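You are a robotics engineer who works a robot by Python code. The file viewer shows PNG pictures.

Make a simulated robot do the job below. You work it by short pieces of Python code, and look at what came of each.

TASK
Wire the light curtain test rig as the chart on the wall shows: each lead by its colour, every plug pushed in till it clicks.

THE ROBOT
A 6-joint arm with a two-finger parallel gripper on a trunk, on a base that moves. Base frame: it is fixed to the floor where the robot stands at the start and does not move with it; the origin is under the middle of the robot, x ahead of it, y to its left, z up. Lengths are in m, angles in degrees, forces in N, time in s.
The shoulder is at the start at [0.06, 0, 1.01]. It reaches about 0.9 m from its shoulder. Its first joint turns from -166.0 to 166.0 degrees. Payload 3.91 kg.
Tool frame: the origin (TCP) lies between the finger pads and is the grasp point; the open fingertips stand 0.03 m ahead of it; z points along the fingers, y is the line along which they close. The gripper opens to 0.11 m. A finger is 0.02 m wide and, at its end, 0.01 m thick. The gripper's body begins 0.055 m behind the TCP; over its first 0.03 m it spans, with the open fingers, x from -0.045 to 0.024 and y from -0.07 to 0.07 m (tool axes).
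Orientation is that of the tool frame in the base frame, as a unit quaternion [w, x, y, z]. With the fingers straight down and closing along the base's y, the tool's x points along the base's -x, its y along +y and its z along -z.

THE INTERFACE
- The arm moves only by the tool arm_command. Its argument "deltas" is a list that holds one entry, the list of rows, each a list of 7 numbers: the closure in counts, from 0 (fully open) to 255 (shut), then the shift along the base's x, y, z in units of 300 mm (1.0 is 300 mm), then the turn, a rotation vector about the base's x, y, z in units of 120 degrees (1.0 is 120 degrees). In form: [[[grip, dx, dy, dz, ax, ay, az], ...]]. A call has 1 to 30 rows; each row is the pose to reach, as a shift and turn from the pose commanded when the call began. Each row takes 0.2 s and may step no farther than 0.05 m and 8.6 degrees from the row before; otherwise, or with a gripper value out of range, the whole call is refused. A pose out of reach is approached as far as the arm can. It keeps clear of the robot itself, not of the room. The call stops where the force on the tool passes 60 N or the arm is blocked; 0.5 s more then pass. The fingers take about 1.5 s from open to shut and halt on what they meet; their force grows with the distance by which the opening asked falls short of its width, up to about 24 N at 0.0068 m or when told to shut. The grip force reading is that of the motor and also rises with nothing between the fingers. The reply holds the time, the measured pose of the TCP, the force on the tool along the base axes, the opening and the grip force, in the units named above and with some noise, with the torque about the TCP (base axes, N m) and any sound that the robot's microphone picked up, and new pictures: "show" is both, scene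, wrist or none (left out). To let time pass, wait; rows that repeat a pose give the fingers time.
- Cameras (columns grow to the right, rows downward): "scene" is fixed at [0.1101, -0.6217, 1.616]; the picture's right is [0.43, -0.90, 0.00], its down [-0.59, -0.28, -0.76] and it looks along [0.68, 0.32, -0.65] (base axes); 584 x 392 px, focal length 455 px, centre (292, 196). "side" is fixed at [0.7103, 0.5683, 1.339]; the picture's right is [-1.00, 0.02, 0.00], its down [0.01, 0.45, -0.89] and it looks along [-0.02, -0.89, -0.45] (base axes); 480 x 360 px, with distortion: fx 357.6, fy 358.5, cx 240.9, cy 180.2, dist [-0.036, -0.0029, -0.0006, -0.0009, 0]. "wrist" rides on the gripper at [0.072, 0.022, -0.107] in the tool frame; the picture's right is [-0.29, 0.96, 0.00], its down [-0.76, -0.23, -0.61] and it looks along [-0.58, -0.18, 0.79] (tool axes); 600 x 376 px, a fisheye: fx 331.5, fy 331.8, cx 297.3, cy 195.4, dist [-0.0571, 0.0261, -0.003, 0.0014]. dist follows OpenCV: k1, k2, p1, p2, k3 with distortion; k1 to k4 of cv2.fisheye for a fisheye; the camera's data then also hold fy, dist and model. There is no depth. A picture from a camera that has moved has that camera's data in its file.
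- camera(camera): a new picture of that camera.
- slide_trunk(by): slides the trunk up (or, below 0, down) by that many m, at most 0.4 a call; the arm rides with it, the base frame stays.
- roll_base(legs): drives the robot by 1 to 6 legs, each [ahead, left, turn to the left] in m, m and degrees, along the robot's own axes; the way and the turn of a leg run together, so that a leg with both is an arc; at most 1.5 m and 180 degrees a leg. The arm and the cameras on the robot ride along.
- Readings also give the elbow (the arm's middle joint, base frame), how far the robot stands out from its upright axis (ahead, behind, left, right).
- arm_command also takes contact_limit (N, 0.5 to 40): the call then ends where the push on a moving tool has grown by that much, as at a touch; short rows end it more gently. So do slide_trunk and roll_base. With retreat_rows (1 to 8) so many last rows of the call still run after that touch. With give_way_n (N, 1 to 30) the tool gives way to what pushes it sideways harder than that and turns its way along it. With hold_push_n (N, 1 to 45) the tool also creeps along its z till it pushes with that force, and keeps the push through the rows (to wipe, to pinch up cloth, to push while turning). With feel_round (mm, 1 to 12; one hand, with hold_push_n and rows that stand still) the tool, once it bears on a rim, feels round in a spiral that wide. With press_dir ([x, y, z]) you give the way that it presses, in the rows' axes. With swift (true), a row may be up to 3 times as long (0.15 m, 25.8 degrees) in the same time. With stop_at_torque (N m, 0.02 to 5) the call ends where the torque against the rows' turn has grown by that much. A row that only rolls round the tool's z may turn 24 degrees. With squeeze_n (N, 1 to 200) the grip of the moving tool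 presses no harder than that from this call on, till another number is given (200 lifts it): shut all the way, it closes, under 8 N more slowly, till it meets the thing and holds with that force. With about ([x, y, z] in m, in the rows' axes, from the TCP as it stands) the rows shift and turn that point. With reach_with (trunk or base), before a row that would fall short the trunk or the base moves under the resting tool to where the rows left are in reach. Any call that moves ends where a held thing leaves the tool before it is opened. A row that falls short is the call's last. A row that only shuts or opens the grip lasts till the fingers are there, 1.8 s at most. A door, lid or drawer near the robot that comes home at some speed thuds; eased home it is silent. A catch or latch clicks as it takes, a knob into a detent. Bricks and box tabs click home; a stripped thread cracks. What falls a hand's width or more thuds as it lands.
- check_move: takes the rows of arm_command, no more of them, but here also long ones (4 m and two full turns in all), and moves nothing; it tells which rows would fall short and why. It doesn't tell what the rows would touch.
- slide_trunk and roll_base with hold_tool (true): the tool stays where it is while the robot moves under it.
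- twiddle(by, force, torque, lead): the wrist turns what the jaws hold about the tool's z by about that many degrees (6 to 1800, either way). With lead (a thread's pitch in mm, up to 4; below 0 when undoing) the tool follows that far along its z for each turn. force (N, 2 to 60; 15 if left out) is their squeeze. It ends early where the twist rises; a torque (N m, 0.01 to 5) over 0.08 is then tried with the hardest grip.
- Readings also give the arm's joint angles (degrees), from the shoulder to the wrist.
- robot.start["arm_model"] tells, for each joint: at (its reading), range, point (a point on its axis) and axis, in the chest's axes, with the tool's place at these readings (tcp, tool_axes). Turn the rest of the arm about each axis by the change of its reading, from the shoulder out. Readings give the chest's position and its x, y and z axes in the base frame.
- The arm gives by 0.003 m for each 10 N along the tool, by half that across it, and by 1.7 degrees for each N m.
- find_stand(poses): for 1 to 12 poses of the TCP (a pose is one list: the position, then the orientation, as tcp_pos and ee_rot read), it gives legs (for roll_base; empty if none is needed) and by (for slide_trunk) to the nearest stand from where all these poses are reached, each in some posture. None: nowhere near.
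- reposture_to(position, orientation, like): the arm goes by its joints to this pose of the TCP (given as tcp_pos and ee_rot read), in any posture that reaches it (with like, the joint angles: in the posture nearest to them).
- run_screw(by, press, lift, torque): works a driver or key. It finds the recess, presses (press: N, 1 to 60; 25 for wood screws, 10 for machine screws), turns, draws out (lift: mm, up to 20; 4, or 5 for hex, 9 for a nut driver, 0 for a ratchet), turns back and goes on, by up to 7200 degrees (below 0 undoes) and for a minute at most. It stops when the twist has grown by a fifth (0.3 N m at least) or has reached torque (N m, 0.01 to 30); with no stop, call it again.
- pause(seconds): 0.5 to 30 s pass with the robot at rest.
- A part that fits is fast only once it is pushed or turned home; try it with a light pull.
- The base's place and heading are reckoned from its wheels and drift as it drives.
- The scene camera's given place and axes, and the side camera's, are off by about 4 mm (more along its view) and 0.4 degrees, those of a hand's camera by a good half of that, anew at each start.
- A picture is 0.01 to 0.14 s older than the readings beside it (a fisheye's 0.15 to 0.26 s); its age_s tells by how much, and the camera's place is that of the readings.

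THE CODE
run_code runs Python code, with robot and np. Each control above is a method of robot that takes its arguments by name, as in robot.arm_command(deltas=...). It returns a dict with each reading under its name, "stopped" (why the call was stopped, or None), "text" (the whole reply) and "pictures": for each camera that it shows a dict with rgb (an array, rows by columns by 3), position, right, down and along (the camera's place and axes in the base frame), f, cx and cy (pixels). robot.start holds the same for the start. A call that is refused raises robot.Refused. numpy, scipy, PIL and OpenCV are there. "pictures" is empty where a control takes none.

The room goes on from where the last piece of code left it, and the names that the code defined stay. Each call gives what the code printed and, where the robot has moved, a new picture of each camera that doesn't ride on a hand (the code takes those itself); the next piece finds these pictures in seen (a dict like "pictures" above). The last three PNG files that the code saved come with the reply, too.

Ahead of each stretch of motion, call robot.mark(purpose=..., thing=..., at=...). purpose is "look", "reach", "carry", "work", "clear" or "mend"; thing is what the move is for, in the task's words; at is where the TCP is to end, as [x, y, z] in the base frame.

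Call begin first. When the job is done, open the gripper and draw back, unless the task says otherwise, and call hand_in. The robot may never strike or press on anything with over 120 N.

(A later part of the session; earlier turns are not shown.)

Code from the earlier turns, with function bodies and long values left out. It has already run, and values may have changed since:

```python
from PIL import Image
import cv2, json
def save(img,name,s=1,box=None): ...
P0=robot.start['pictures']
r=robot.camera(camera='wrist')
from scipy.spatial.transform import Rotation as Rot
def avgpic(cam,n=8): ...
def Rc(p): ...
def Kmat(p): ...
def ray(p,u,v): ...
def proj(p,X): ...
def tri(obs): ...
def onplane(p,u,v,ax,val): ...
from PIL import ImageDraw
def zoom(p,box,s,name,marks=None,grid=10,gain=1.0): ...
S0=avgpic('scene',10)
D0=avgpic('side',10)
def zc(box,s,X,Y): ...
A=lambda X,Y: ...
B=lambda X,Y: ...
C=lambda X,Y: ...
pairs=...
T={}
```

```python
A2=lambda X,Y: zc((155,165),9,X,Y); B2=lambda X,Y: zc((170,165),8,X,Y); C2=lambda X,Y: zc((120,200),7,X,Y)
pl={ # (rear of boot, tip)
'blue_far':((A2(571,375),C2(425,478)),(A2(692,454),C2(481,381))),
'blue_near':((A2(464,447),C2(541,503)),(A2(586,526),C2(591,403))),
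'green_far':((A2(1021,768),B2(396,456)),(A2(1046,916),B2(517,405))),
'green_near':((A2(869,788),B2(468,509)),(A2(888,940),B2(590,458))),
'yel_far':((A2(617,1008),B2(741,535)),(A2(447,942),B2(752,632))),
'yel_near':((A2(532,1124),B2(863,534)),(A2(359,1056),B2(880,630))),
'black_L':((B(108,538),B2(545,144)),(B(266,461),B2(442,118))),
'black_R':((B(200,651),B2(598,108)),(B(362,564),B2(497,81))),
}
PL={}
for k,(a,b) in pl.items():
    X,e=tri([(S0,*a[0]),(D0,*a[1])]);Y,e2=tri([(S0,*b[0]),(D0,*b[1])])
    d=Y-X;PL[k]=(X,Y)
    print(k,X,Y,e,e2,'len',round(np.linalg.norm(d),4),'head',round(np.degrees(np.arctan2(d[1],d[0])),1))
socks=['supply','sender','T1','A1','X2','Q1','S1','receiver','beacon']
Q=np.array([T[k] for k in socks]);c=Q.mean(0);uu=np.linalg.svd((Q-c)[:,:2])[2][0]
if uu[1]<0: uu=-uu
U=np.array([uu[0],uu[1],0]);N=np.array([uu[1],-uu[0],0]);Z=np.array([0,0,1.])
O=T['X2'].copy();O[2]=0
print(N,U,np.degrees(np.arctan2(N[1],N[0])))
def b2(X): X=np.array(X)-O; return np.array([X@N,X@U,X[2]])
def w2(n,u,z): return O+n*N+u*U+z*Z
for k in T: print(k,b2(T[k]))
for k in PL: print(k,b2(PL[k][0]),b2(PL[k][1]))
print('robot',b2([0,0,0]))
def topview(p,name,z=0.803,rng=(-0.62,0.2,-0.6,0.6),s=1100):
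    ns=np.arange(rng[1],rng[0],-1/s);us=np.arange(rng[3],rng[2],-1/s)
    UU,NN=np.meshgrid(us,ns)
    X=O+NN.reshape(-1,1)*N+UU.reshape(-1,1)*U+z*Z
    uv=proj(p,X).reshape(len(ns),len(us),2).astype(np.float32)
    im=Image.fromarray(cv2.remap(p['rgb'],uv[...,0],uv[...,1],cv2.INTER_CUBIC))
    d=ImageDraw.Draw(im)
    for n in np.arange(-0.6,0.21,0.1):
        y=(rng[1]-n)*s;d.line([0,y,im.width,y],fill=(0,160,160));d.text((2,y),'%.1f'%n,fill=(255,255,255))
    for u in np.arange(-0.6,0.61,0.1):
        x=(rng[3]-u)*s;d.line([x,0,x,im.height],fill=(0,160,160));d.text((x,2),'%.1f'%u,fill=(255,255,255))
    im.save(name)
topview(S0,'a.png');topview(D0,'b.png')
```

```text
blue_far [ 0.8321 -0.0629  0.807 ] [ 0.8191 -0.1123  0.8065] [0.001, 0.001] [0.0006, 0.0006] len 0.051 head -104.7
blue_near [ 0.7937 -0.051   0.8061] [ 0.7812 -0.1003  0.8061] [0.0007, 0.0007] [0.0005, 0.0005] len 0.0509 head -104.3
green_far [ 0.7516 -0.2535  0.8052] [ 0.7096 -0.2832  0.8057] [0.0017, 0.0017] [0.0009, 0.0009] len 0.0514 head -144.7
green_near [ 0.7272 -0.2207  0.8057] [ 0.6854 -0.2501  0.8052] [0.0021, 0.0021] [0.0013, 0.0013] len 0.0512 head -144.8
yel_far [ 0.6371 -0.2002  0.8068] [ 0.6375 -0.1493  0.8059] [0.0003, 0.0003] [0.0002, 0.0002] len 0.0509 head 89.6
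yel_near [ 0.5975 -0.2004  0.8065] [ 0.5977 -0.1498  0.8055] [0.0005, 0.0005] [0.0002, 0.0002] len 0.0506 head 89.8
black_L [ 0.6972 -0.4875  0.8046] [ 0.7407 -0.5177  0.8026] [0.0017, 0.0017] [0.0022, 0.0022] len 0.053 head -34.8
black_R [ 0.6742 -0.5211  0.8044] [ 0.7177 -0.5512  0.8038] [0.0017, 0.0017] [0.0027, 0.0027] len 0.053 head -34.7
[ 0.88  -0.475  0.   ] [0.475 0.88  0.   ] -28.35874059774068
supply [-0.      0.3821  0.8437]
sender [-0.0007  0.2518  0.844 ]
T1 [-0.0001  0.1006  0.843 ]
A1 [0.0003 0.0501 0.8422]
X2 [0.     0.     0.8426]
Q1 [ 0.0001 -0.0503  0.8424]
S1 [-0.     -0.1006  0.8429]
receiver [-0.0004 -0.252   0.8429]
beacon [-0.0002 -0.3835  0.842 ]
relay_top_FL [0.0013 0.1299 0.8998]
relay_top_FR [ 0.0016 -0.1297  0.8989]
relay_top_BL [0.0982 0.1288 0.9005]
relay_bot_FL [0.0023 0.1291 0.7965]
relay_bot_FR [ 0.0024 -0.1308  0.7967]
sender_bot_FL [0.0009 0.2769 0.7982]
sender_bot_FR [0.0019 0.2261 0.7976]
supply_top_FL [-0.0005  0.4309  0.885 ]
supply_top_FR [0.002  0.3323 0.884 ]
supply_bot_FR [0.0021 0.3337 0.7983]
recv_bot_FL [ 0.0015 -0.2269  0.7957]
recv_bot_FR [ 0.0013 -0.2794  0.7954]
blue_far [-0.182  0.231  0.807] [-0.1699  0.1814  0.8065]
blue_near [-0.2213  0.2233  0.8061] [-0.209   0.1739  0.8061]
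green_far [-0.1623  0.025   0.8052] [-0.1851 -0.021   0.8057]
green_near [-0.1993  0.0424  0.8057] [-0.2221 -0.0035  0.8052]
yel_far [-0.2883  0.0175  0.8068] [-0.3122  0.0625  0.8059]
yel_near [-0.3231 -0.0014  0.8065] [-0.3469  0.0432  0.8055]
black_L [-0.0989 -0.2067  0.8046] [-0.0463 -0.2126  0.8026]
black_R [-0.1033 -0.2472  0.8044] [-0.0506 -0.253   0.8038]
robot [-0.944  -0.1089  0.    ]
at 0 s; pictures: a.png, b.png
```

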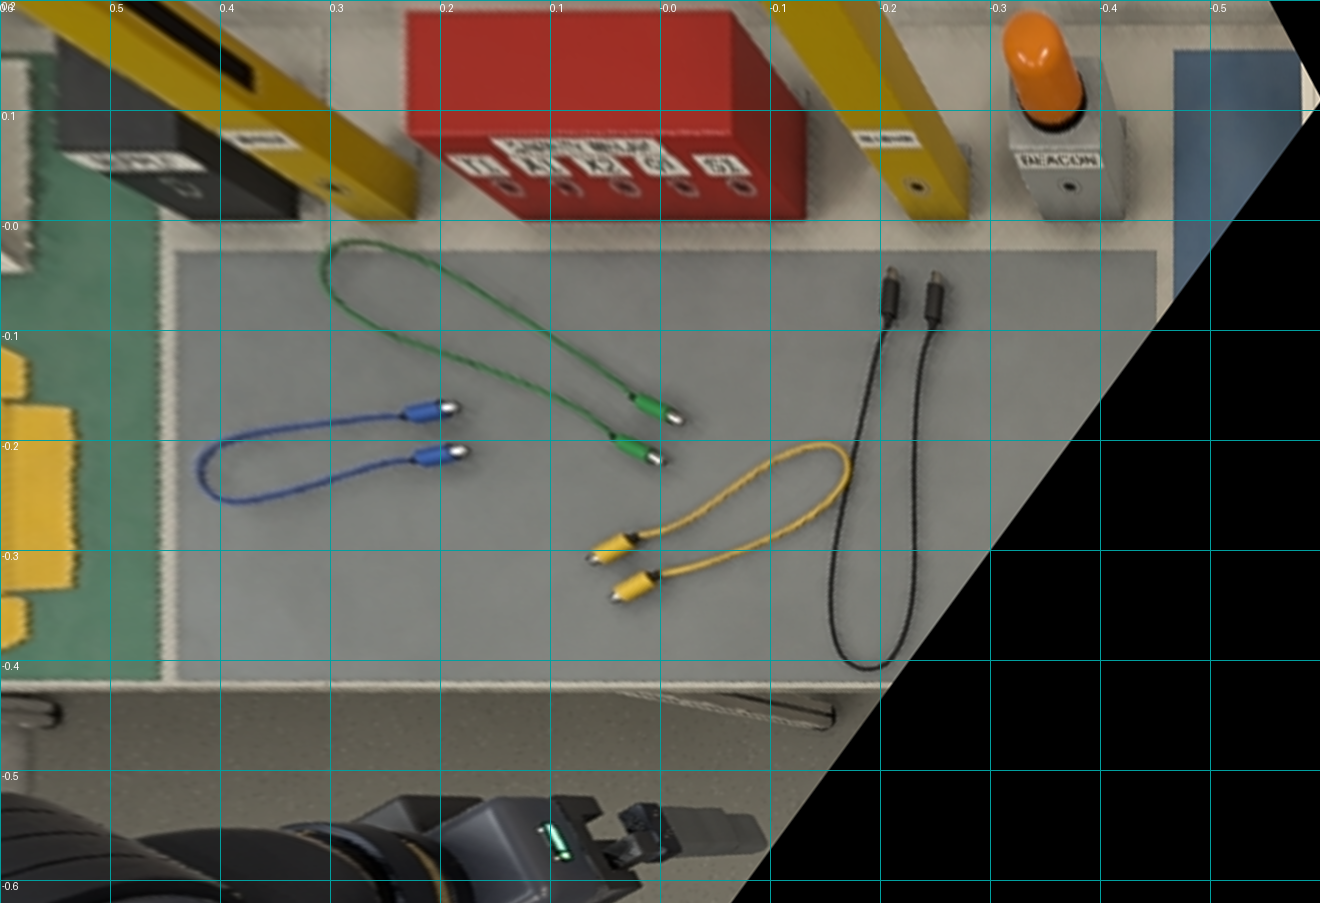

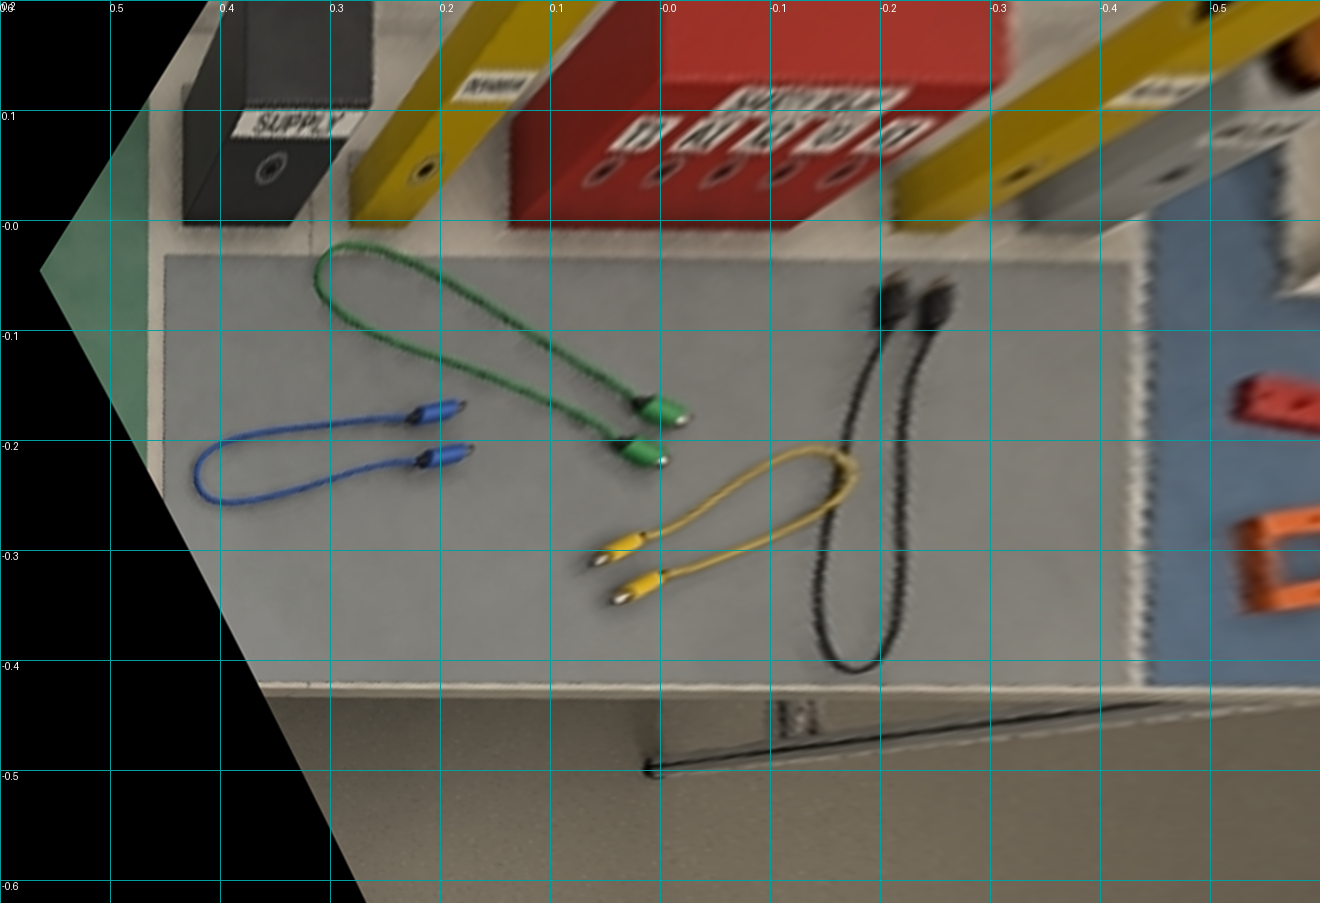

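```python
from scipy.optimize import least_squares
AM=robot.start['arm_model']
q0=np.array(AM['at']);rng=np.array(AM['range']);PT=np.array(AM['point']);AX=np.array(AM['axis'])
def fk(q):
    R=np.eye(3);t=np.zeros(3);pts=[]
    for i in range(7):
        pts.append(R@PT[i]+t)
        if i==2: continue
        Ri=Rot.from_rotvec(AX[i]/np.linalg.norm(AX[i])*np.radians(q[i]-q0[i])).as_matrix()
        t=t+R@(PT[i]-Ri@PT[i]);R=R@Ri
    return R@np.array(AM['tcp'])+t, R@np.array(AM['tool_axes']).T,pts
idx=[0,1,3,4,5,6]
def ik(p,R,chest,head,qi):
    Rb=Rot.from_euler('z',head,degrees=True).as_matrix()
    pc=Rb.T@(p-chest);Rc_=Rb.T@R
    def f(x):
        q=np.zeros(7);q[idx]=x;a,b,_=fk(q)
        return np.r_[a-pc,0.2*Rot.from_matrix(b@Rc_.T).as_rotvec()]
    s=least_squares(f,np.clip(np.array(qi)[idx],rng[idx,0]+.1,rng[idx,1]-.1),bounds=(rng[idx,0],rng[idx,1]))
    q=np.zeros(7);q[idx]=s.x;return q,np.linalg.norm(s.fun)
HN=np.degrees(np.arctan2(N[1],N[0]))
def toolR(head,th):
    h=np.radians(head);t=np.radians(th);f=np.array([np.cos(h),np.sin(h),0]);l=np.array([-np.sin(h),np.cos(h),0])
    z=f*np.sin(t)-Z*np.cos(t);x=np.cross(l,z);return np.c_[x,l,z]
def quat(R): q=Rot.from_matrix(R).as_quat();return [q[3],q[0],q[1],q[2]]
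def fromq(q): return Rot.from_quat([q[1],q[2],q[3],q[0]]).as_matrix()
TH=27
poses={}
for k in socks:
    if k=='X2':continue
    R=toolR(HN,TH);poses[k]=(T[k]-0.018*N-0.027*R[:,2],R,0)
for k,(a,b) in PL.items():
    d=b-a;h=np.degrees(np.arctan2(d[1],d[0]));R=toolR(h,TH);poses[k]=((a+b)/2-0.027*R[:,2],R,(h-HN+180)%360-180)
for n_,zc_ in [(-0.76,1.01),(-0.76,1.10),(-0.74,1.05)]:
    print('stand',n_,zc_)
    ch=w2(n_,0,zc_)
    for k,(p,R,rel) in poses.items():
        q,e=ik(p,R,ch,HN,[0,40,0,70,0,50,-rel*0.9]);q2,e2=ik(p,R,ch,HN,[0,40,0,70,0,50,rel*0.9])
        if e2<e-1e-5:q,e=q2,e2
        print('  ',k,q.round(0),round(e,4))
for uv in [(191,378),(77,184)]: print('leg',b2(onplane(S0,*uv,2,0)))
print('leg',b2(onplane(D0,345,254,2,0)))
print(robot.find_stand(poses=[list(poses[k][0])+quat(poses[k][1]) for k in ['supply','sender','T1','receiver','beacon','blue_far','green_near','yel_near','yel_far','black_R']])['text'])
zoom(D0,(380,0,480,120),9,'a.png',gain=1.6)
zoom(S0,(0,230,160,392),7,'b.png',gain=1.6)
```

```text
stand -0.76 1.01
   supply [-34.  82.   0.   9. -16.  66.  37.] 0.0
   sender [-24.  66.   0.  43. -14.  47.  31.] 0.0
   T1 [-10.  59.   0.  57.  -7.  38.  15.] 0.0
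   A1 [-5. 58.  0. 59. -4. 36.  8.] 0.0
   Q1 [ 5. 58.  0. 59.  4. 36. -8.] 0.0
   S1 [ 10.  59.   0.  57.   7.  38. -15.] 0.0
   receiver [ 24.  66.   0.  43.  14.  47. -31.] 0.0
   beacon [ 34.  83.   0.   9.  16.  67. -37.] 0.0
   blue_far [-32.  63.   0.  57. -27.  72. 119.] 0.0
   blue_near [-33.  58.   0.  67. -28.  67. 123.] 0.0
   green_far [-10.  62.   0.  59. -22.  77. 134.] 0.0
   green_near [-12.  58.   0.  68. -22.  74. 138.] 0.0
   yel_far [   7.   47.    0.   90.   25.   61. -140.] 0.0
   yel_near [  10.   44.    0.   97.   25.   59. -145.] 0.0
   black_L [ 21.  59.   0.  65.  13.  30. -24.] 0.0
   black_R [ 25.  61.   0.  62.  15.  33. -29.] 0.0
stand -0.76 1.1
   supply [-34.  90.   0.   9. -17.  60.  39.] 0.0
   sender [-24.  74.   0.  43. -17.  39.  34.] 0.0
   T1 [-10.  68.   0.  57.  -9.  29.  17.] 0.0
   A1 [-5. 67.  0. 59. -5. 27.  9.] 0.0
   Q1 [ 5. 67.  0. 59.  5. 27. -9.] 0.0
   S1 [ 10.  68.   0.  57.   9.  29. -17.] 0.0
   receiver [ 24.  74.   0.  42.  17.  39. -34.] 0.0
   beacon [ 34.  91.   0.   8.  17.  60. -39.] 0.0
   blue_far [-32.  72.   0.  55. -28.  65. 123.] 0.0
   blue_near [-33.  68.   0.  66. -30.  60. 127.] 0.0
   green_far [-10.  72.   0.  57. -23.  70. 137.] 0.0
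   green_near [-12.  68.   0.  66. -23.  66. 142.] 0.0
   yel_far [   7.   59.    0.   88.   28.   52. -146.] 0.0
   yel_near [  10.   57.    0.   95.   28.   49. -151.] 0.0
   black_L [ 21.  69.   0.  63.  17.  23. -29.] 0.0
   black_R [ 25.  70.   0.  60.  20.  25. -34.] 0.0
stand -0.74 1.05
   supply [-34.  79.   0.  22. -18.  57.  41.] 0.0
   sender [-24.  66.   0.  50. -17.  40.  35.] 0.0
   T1 [-10.  60.   0.  63.  -9.  31.  17.] 0.0
   A1 [-5. 59.  0. 65. -5. 29.  9.] 0.0
   Q1 [ 5. 59.  0. 65.  5. 29. -9.] 0.0
   S1 [ 10.  60.   0.  63.   9.  31. -17.] 0.0
   receiver [ 24.  66.   0.  49.  17.  40. -35.] 0.0
   beacon [ 35.  80.   0.  22.  18.  57. -42.] 0.0
   blue_far [-33.  64.   0.  61. -28.  66. 123.] 0.0
   blue_near [-34.  60.   0.  71. -29.  62. 127.] 0.0
   green_far [-10.  63.   0.  64. -23.  71. 137.] 0.0
   green_near [-12.  60.   0.  72. -23.  67. 141.] 0.0
   yel_far [   7.   51.    0.   94.   27.   55. -145.] 0.0
   yel_near [  10.   48.    0.  100.   27.   52. -149.] 0.0
   black_L [ 21.  61.   0.  69.  17.  24. -29.] 0.0
   black_R [ 26.  63.   0.  66.  19.  27. -35.] 0.0
leg [-0.3596  0.2903  0.    ]
leg [-0.3548  1.6938  0.    ]
leg [-0.3704 -1.0679  0.    ]
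legs: [[0.375, -0.075, 0.0]]
by: 0.1
at 0 s; pictures: scene, side, a.png, b.png
```

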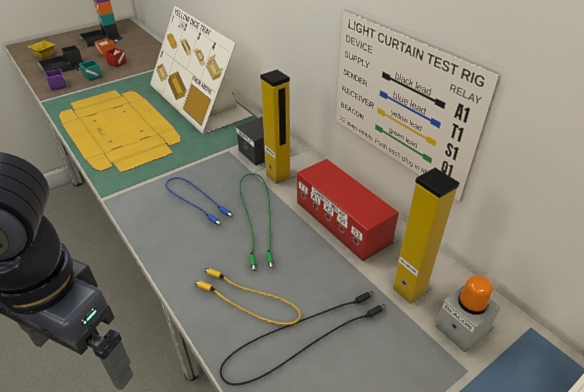

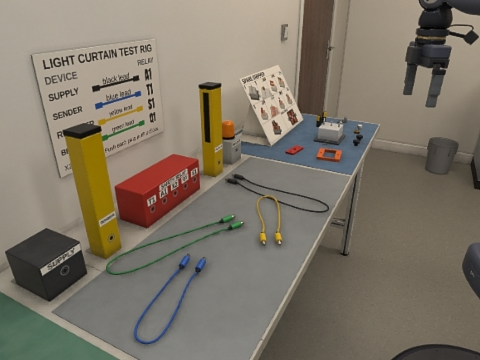

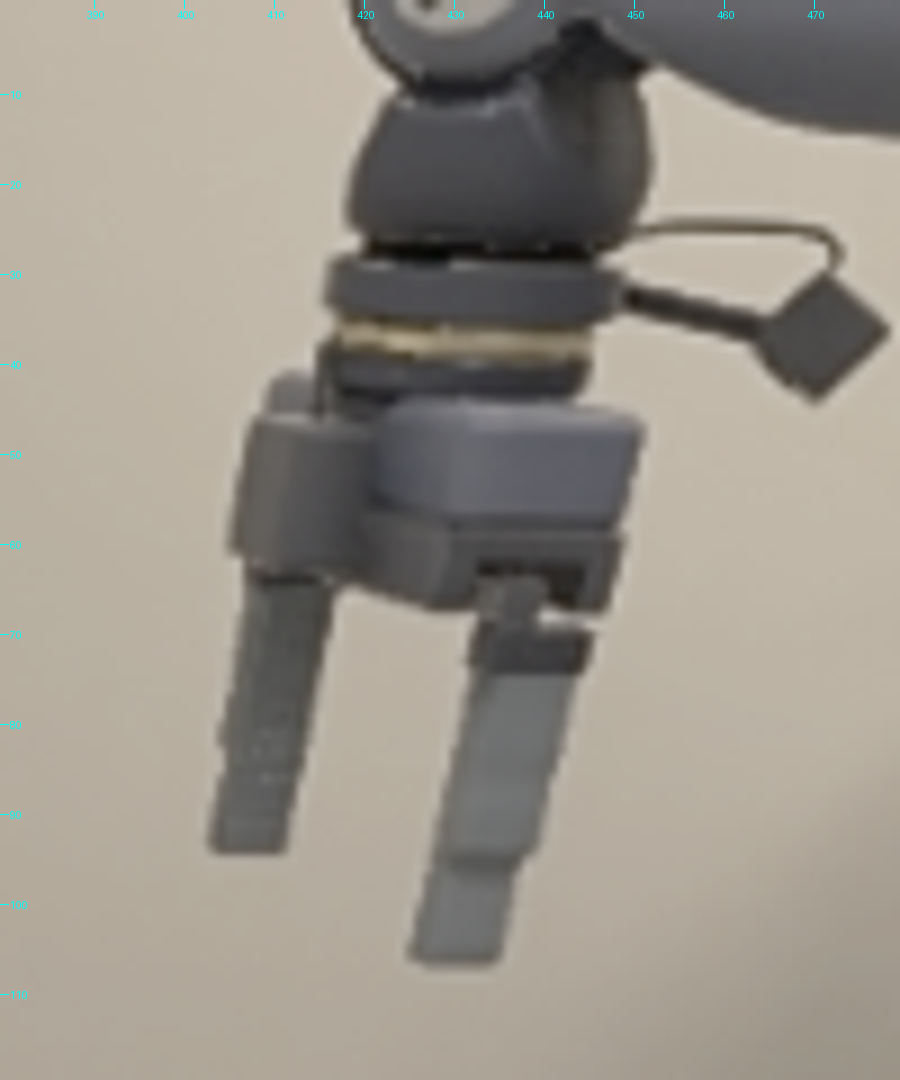

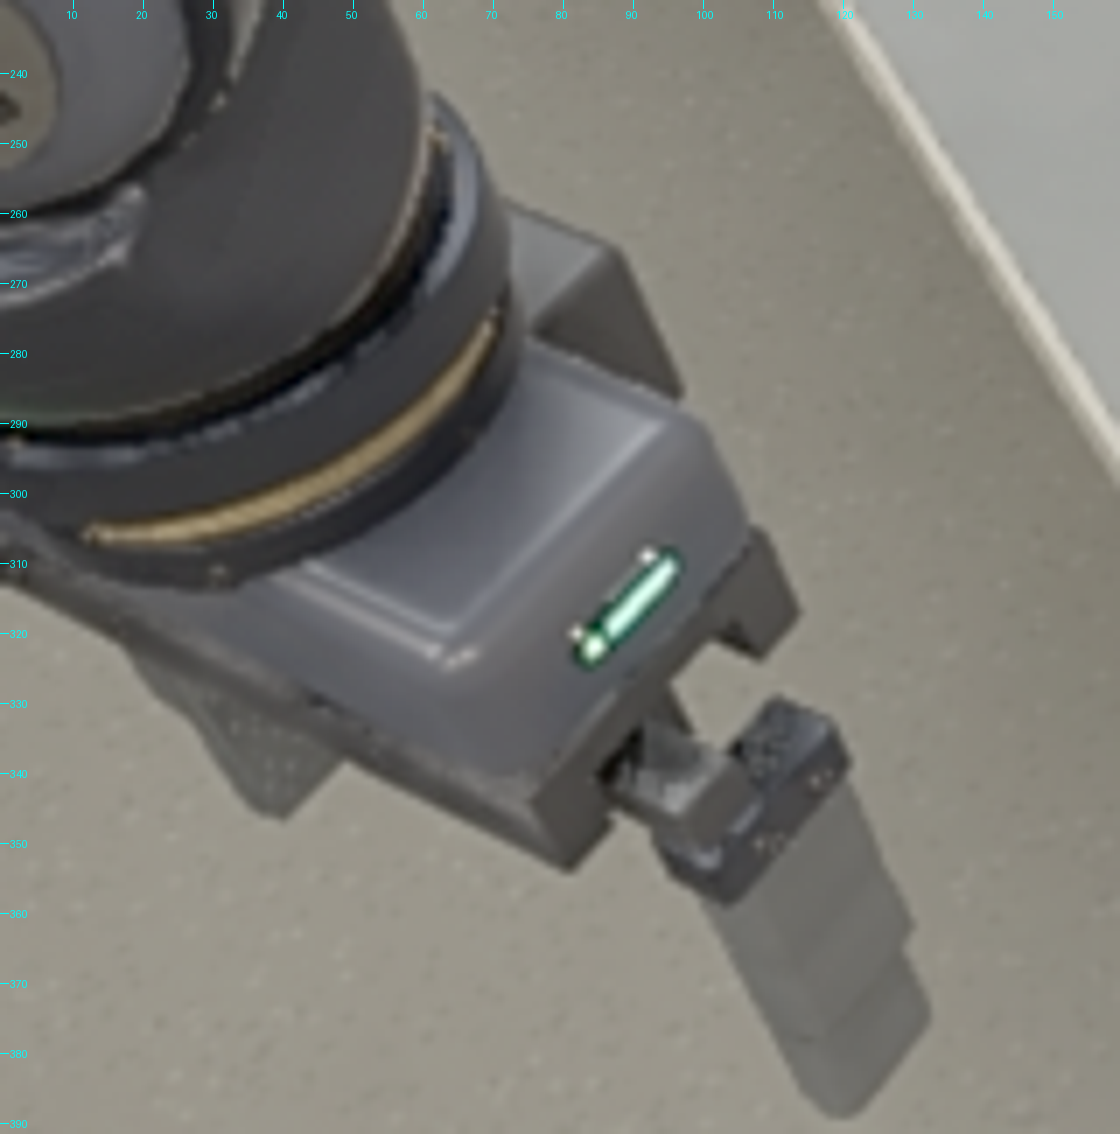

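```python
W0=avgpic('wrist',6)
p0=np.array(robot.start['tcp_pos']);R0=fromq(robot.start['ee_rot'])
pts=[[sx*0.01,sy*y,0.03] for sx in(-1,1) for sy in(-1,1) for y in (0.055,0.065)]+[[x,y,-0.055] for x in(-0.045,0.024) for y in(-0.07,0,0.07)]+[[0.072,0.022,-0.107]]
Wp=np.array([p0+R0@np.array(a) for a in pts])
zoom(D0,(380,0,480,120),9,'a.png',gain=1.6,marks=proj(D0,Wp))
zoom(S0,(0,230,160,392),7,'b.png',gain=1.6,marks=proj(S0,Wp))
zoom(W0,(100,50,520,290),3,'c.png',gain=1.8,marks=proj(W0,Wp[:-1]),grid=20)
print(proj(W0,Wp[:8]))
print(R0.T@(W0['position']-p0), Rc(W0)@R0)
```

```text
[[201.9233 190.3112]
 [186.2533 194.7291]
 [411.8536 136.7068]
 [430.647  132.4118]
 [185.0765 159.5526]
 [169.0719 164.9476]
 [406.4434  99.1509]
 [426.4266  94.9683]]
[ 0.0716  0.0219 -0.106 ] [[-0.2899  0.9571 -0.0023]
 [-0.7604 -0.2317 -0.6067]
 [-0.5812 -0.1741  0.7949]]
at 0 s; pictures: a.png, b.png, c.png
```

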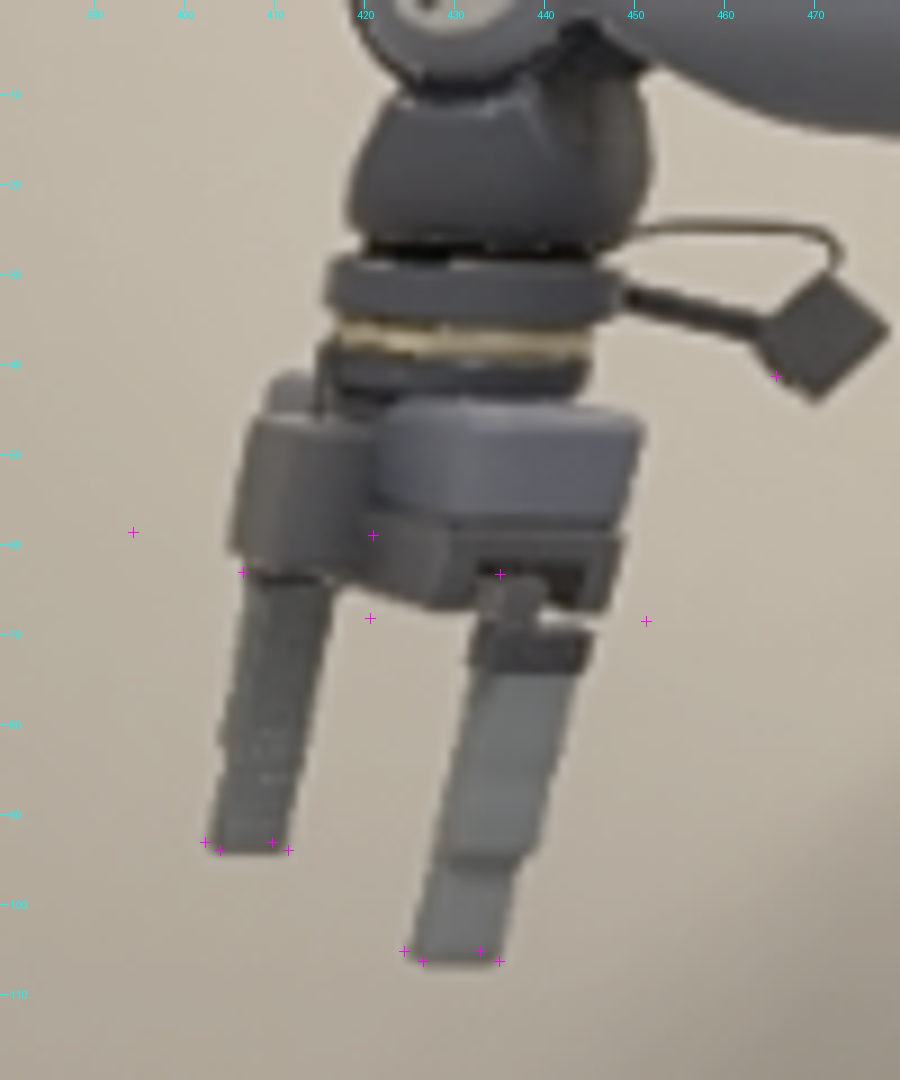

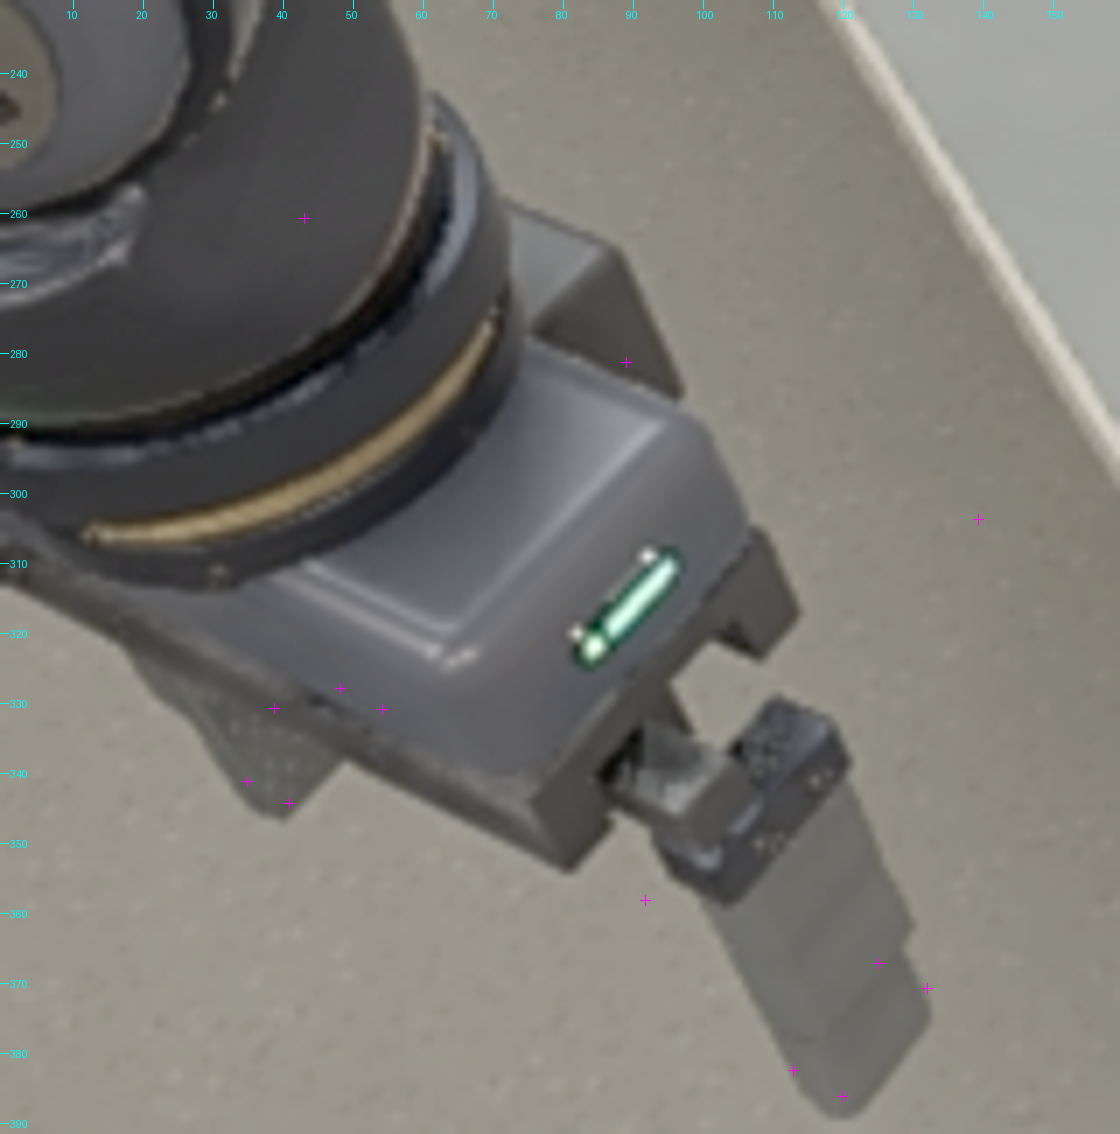

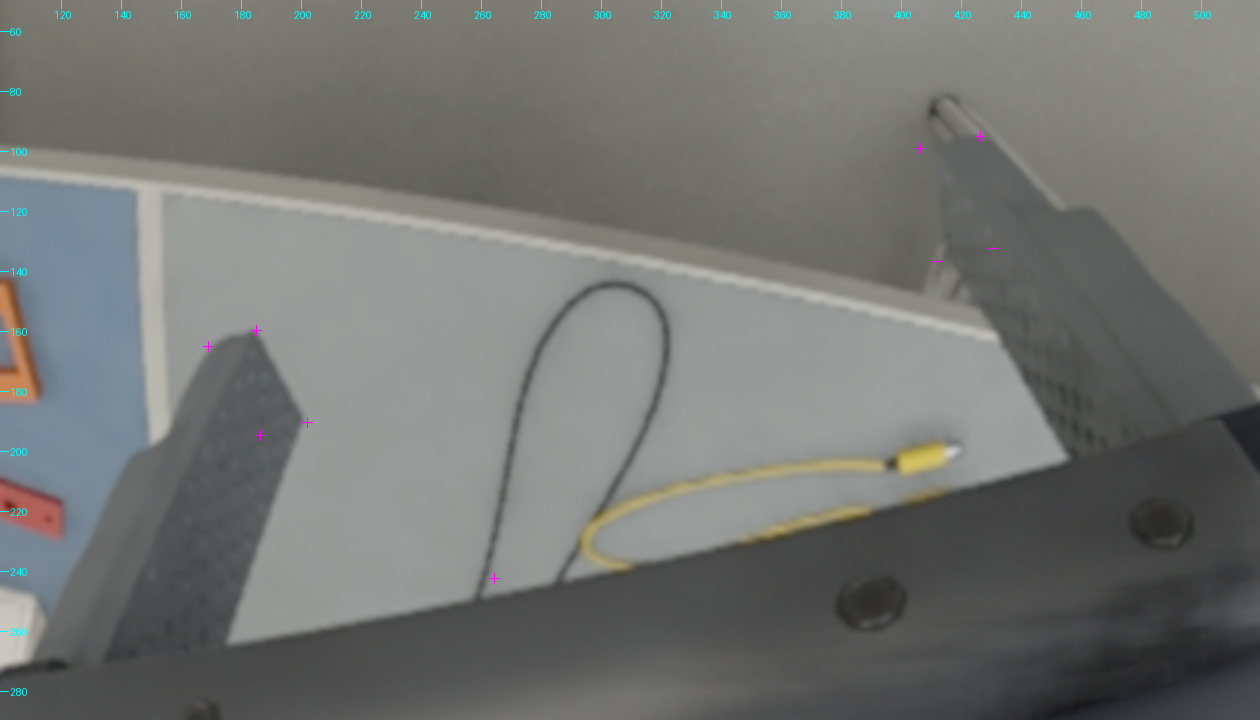

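```python
ps=[robot.camera(camera='wrist')['pictures']['wrist'] for _ in range(4)]
for p in ps: print(p['position'],p['along'])
LAST=robot.start
def show(r,extra=True):
    global LAST
    LAST=r
    print('t',r['time_s'],'stopped',r['stopped'],'tcp(b)',b2(r['tcp_pos']),'F',r['wrist_force'],'gap',r['finger_gap'],'ff',r['finger_force'])
    for l in r['text'].split('\n'):
        if not l.startswith(('time_s','tcp_pos','ee_rot','wrist_force','torque','finger_gap','finger_force','joint angles','elbow','trunk travel','robot x','stands out','chest')): print('   |',l)
    return r
robot.mark(purpose='reach',thing='blue lead',at=[0.478,-0.312,1.16])
r=robot.roll_base(legs=[[0.222,-0.03,0]])
print(r['text']);LAST=r
```

```text
[ 0.1859 -0.26    1.2656] [ 0.5812 -0.1757 -0.7945]
[ 0.1859 -0.26    1.2656] [ 0.5812 -0.1757 -0.7945]
[ 0.1859 -0.26    1.2656] [ 0.5812 -0.1757 -0.7945]
[ 0.1859 -0.26    1.2656] [ 0.5812 -0.1757 -0.7945]
time_s: 1.8
tcp_pos: [0.4785, -0.3074, 1.1597]
ee_rot: [0.0, -0.004, 1.0, 0.001]
wrist_force: [1.3, 1.4, 0.2]
torque: [0.0, -0.01, -0.01]
finger_gap: 0.1101
finger_force: 0.1
joint angles: [54.9, 5.8, 0.0, 81.0, 0.0, 93.3, -54.9]
elbow: [0.2831, -0.0355, 1.3741]
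trunk travel left (down, up): [-0.45, 0.14]
robot x, y, heading: [0.2155, -0.0312, 0.7]
stands out: [0.311, 0.296, 0.296, 0.352]
chest position: [0.2179, -0.029, 1.0092]
chest axes: [[1.0, 0.0097, 0.0004], [-0.0097, 1.0, 0.0], [-0.0004, 0.0, 1.0]]
at 2 s; pictures: scene, side
```

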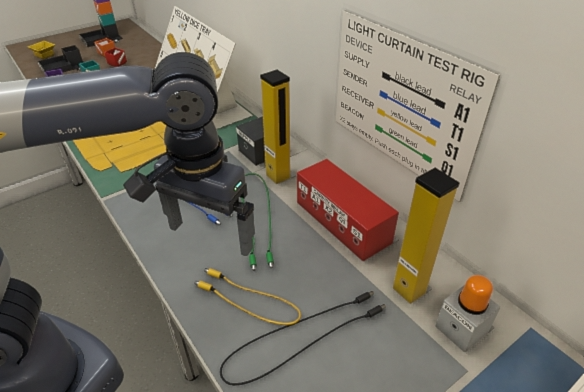

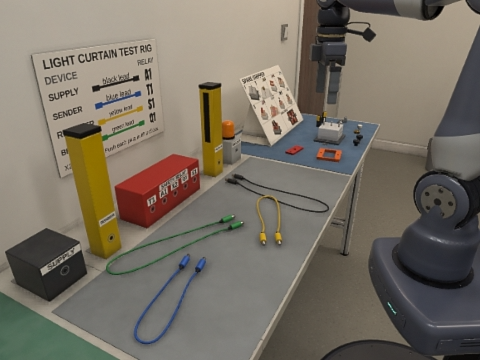

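```python
from scipy.interpolate import CubicSpline, PchipInterpolator
Rt0=np.array(AM['tool_axes']).T; u_,s_,v_=np.linalg.svd(Rt0);Rt0=u_@v_
pt0=np.array(AM['tcp'])+[0,0,1.0092]
CAMp=Rt0.T@(W0['position']-pt0);CAMR=Rc(W0)@Rt0
print(CAMp)
def toolpose(p=None):
    if p is None: p=robot.camera(camera='wrist')['pictures']['wrist']
    R=Rc(p).T@CAMR; return p['position']-R@CAMp,R
def headtilt(R):
    y=R[:,1];h=np.degrees(np.arctan2(-y[0],y[1]));f=np.array([np.cos(np.radians(h)),np.sin(np.radians(h)),0])
    return h,np.degrees(np.arctan2(R[:,2]@f,-R[2,2])),np.degrees(np.arcsin(y[2]))
def cnt(w): return float(np.clip(255*(1-w/0.11),0,255))
GRIP=0.0
CMD=None   # commanded pose as I track it
def mkrows(poses,grips,base=None):
    p,R=base if base is not None else (CMD if CMD is not None else toolpose())
    return [[float(g)]+list(map(float,(a-p)/0.3))+list(map(float,np.degrees(Rot.from_matrix(b@R.T).as_rotvec())/120)) for (a,b),g in zip(poses,grips)]
def plan(wps,v=0.04,w=7.5,g1=None,gfrac=(0,0.7),nmin=2):
    # wps: list of (pos, heading, tilt); smooth path from the present pose
    p,R=CMD if CMD is not None else toolpose();h,t,_=headtilt(R)
    K=[np.r_[p,h,t]]+[np.r_[a,b,c] for a,b,c in wps]
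    K=np.array(K)
    if abs(K[1,3]-K[0,3])>200: K[0,3]+=360*np.sign(K[1,3]-K[0,3])
    cost=lambda d: np.maximum(np.linalg.norm(d[:,:3],axis=1)/v,np.hypot(d[:,3],d[:,4])/w)
    s=np.r_[0,np.cumsum(cost(np.diff(K,axis=0))+1e-6)]
    sp=PchipInterpolator(s,K);ss=np.linspace(0,s[-1],800);Kd=sp(ss)
    L=np.r_[0,np.cumsum(cost(np.diff(Kd,axis=0)))]
    n=max(nmin,int(np.ceil(L[-1]))+2)
    while True:
        vel=np.minimum(1,np.minimum(np.arange(1,n+1)/2.5,np.arange(n,0,-1)/3.0));f=np.cumsum(vel)/vel.sum()
        if L[-1]/vel.sum()<=1.0: break
        n+=1
    Ks=sp(np.interp(f*L[-1],L,ss))
    poses=[(k[:3],toolR(k[3],k[4])) for k in Ks]
    g1=GRIP if g1 is None else g1
    gs=GRIP+(g1-GRIP)*np.clip((np.arange(1,n+1)/n-gfrac[0])/(gfrac[1]-gfrac[0]),0,1)
    return poses,list(gs)
def run(poses,gs,**kw):
    global CMD,GRIP
    for i in range(0,len(poses),30):
        rows=mkrows(poses[i:i+30],gs[i:i+30])
        r=robot.arm_command(deltas=[rows],**kw);GRIP=gs[i:i+30][-1]
        CMD=poses[i:i+30][-1]
        if r['stopped'] or any(k in kw for k in('hold_push_n','give_way_n')): CMD=None;break
    return show(r)
def check(poses,gs):
    ii=list(np.unique(np.linspace(0,len(poses)-1,min(30,len(poses))).astype(int)))
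    print(len(poses),robot.check_move(deltas=[mkrows([poses[i] for i in ii],[gs[i] for i in ii])])['text'])
def where():
    p,R=toolpose();print('tool',p,'b',b2(p),'head,tilt,roll',np.round(headtilt(R),2), 'cmd err',None if CMD is None else (p-CMD[0]));return p,R
W1=avgpic('wrist',4);where()
# grip point: on the plug's axis, tool z = ZG
ZG=0.028
def tcp_for(g,h,th=TH): return np.array(g)-ZG*toolR(h,th)[:,2]
a,b=PL['blue_far'];g=(a+b)/2;h=-104.5
pre=tcp_for(g+[0,0,0.05],h)
poses,gs=plan([(pre+[-0.04,-0.02,0.08],h+15,TH-3),(pre,h,TH)],g1=cnt(0.031),v=0.045,w=8)
check(poses,gs)
robot.mark(purpose='reach',thing='blue lead, first plug',at=list(tcp_for(g,h)))
r=run(poses,gs);where()
W2=avgpic('wrist',6)
zoom(W1,(0,0,600,376),2,'a.png',grid=50,marks=proj(W1,[PL[k][i] for k in('yel_far','yel_near','green_near','green_far','black_L','black_R') for i in (0,1)]))
zoom(W2,(0,0,600,376),2.5,'b.png',grid=50,marks=proj(W2,[PL[k][i] for k in('blue_far','blue_near','green_near','green_far') for i in (0,1)]+[T[k] for k in socks]))
```

```text
[ 0.0719  0.0216 -0.107 ]
tool [ 0.4803 -0.3071  1.1596] b [-0.3756 -0.151   1.1596] head,tilt,roll [ 0.49  0.04 -0.06] cmd err None
16 every row is in reach
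t 6.0 stopped None tcp(b) [-0.1798  0.2183  0.8818] F [-0.6, -0.3, 0.1] gap 0.0307 ff 0.2
   | joints allow a turn about the tool's z of: [50.0, -290.0]
tool [ 0.8276 -0.0741  0.8819] b [-0.1805  0.219   0.8819] head,tilt,roll [-104.68   27.08   -0.14] cmd err [-0.0011  0.0011  0.0002]
at 6 s; pictures: scene, side, a.png, b.png
```

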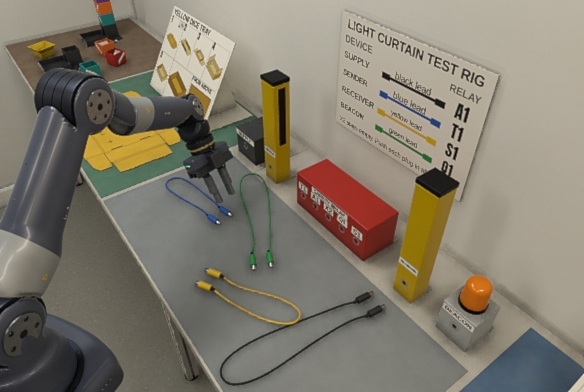

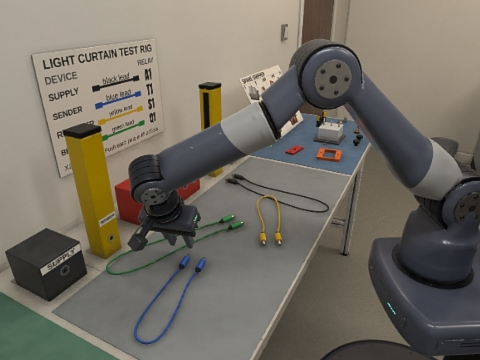

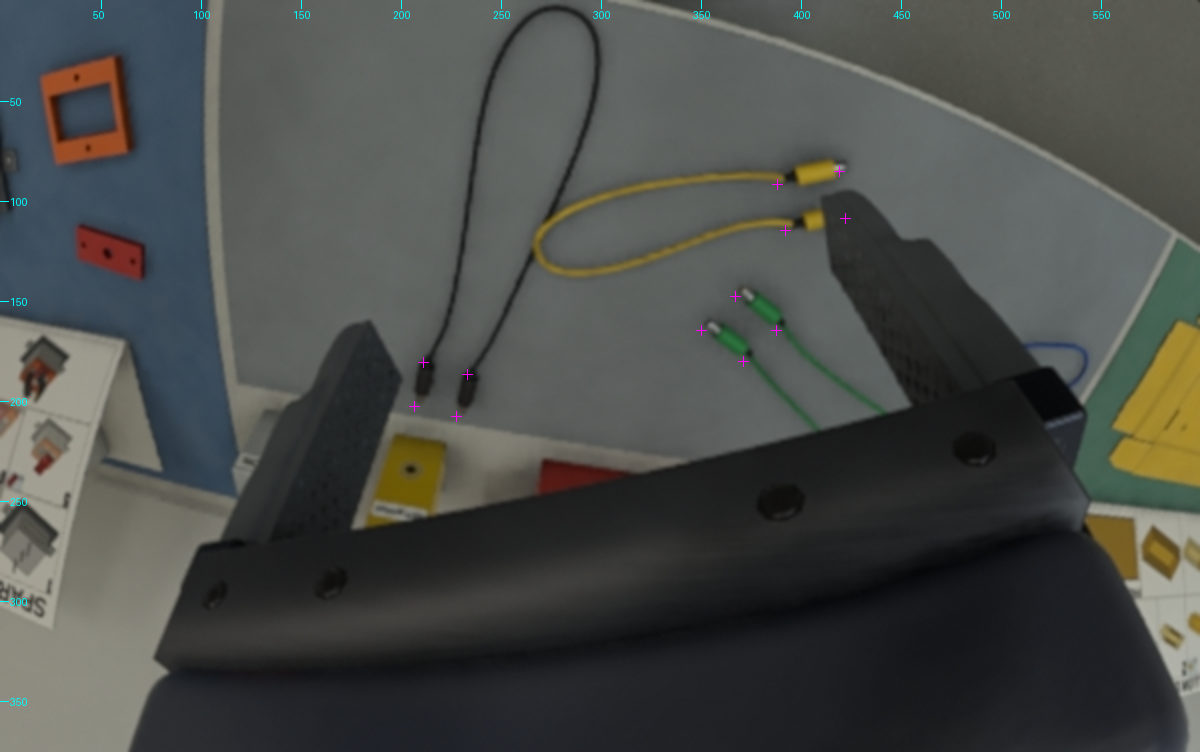

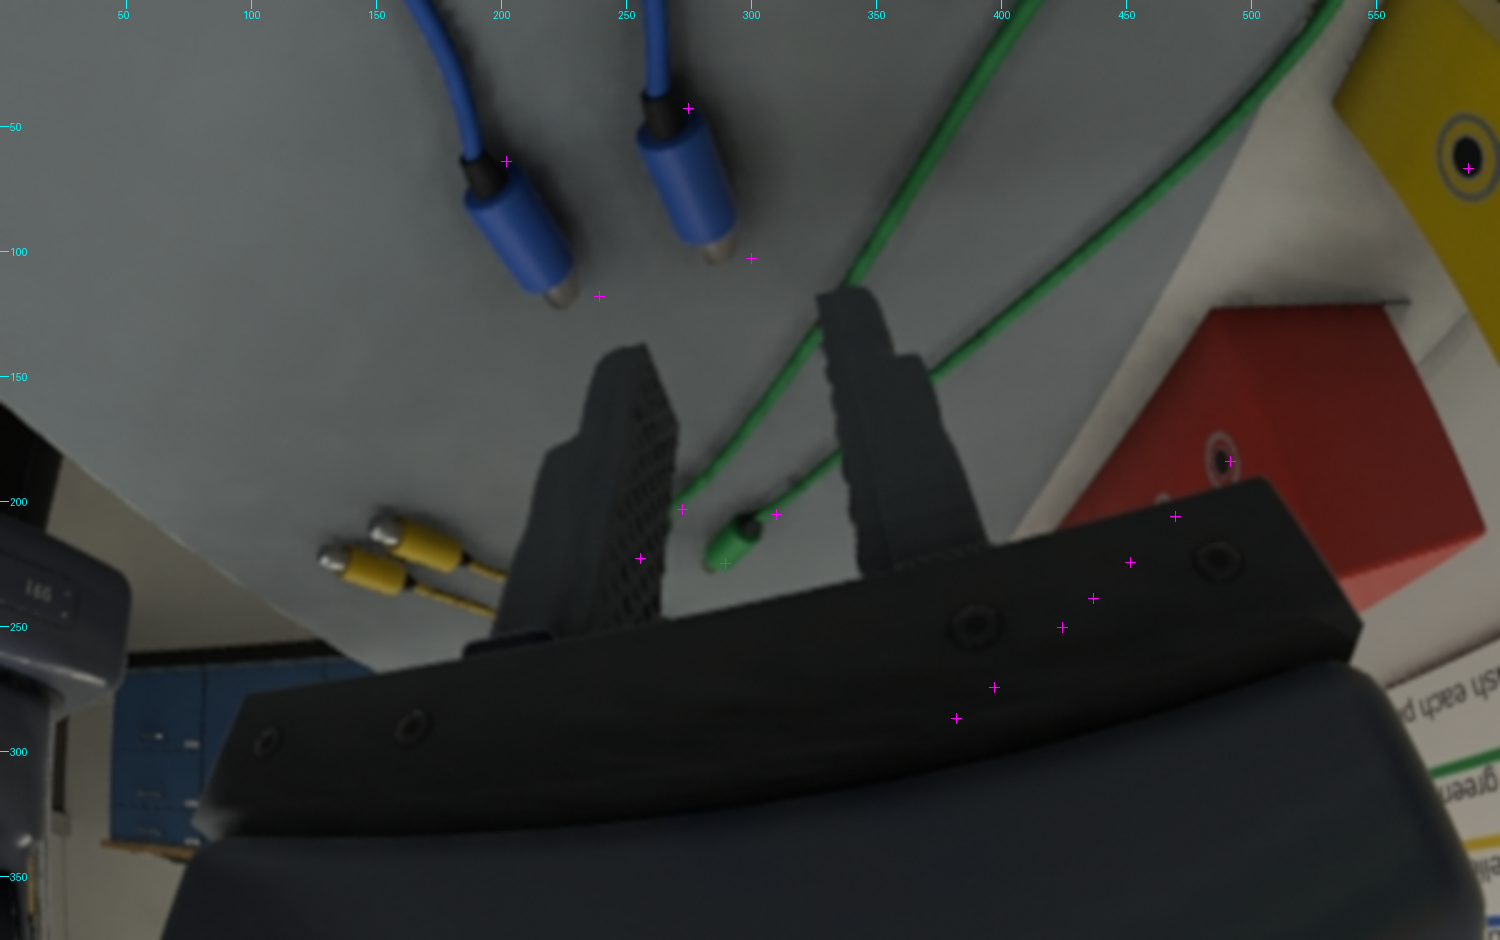

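```python
zoom(W2,(160,20,370,190),6,'a.png',gain=1.7)
zoom(W2,(440,20,600,250),5,'b.png',gain=1.7)
zoom(W1,(180,65,440,265),5,'c.png',gain=1.4)
```

```text
at 6 s; pictures: a.png, b.png, c.png
```

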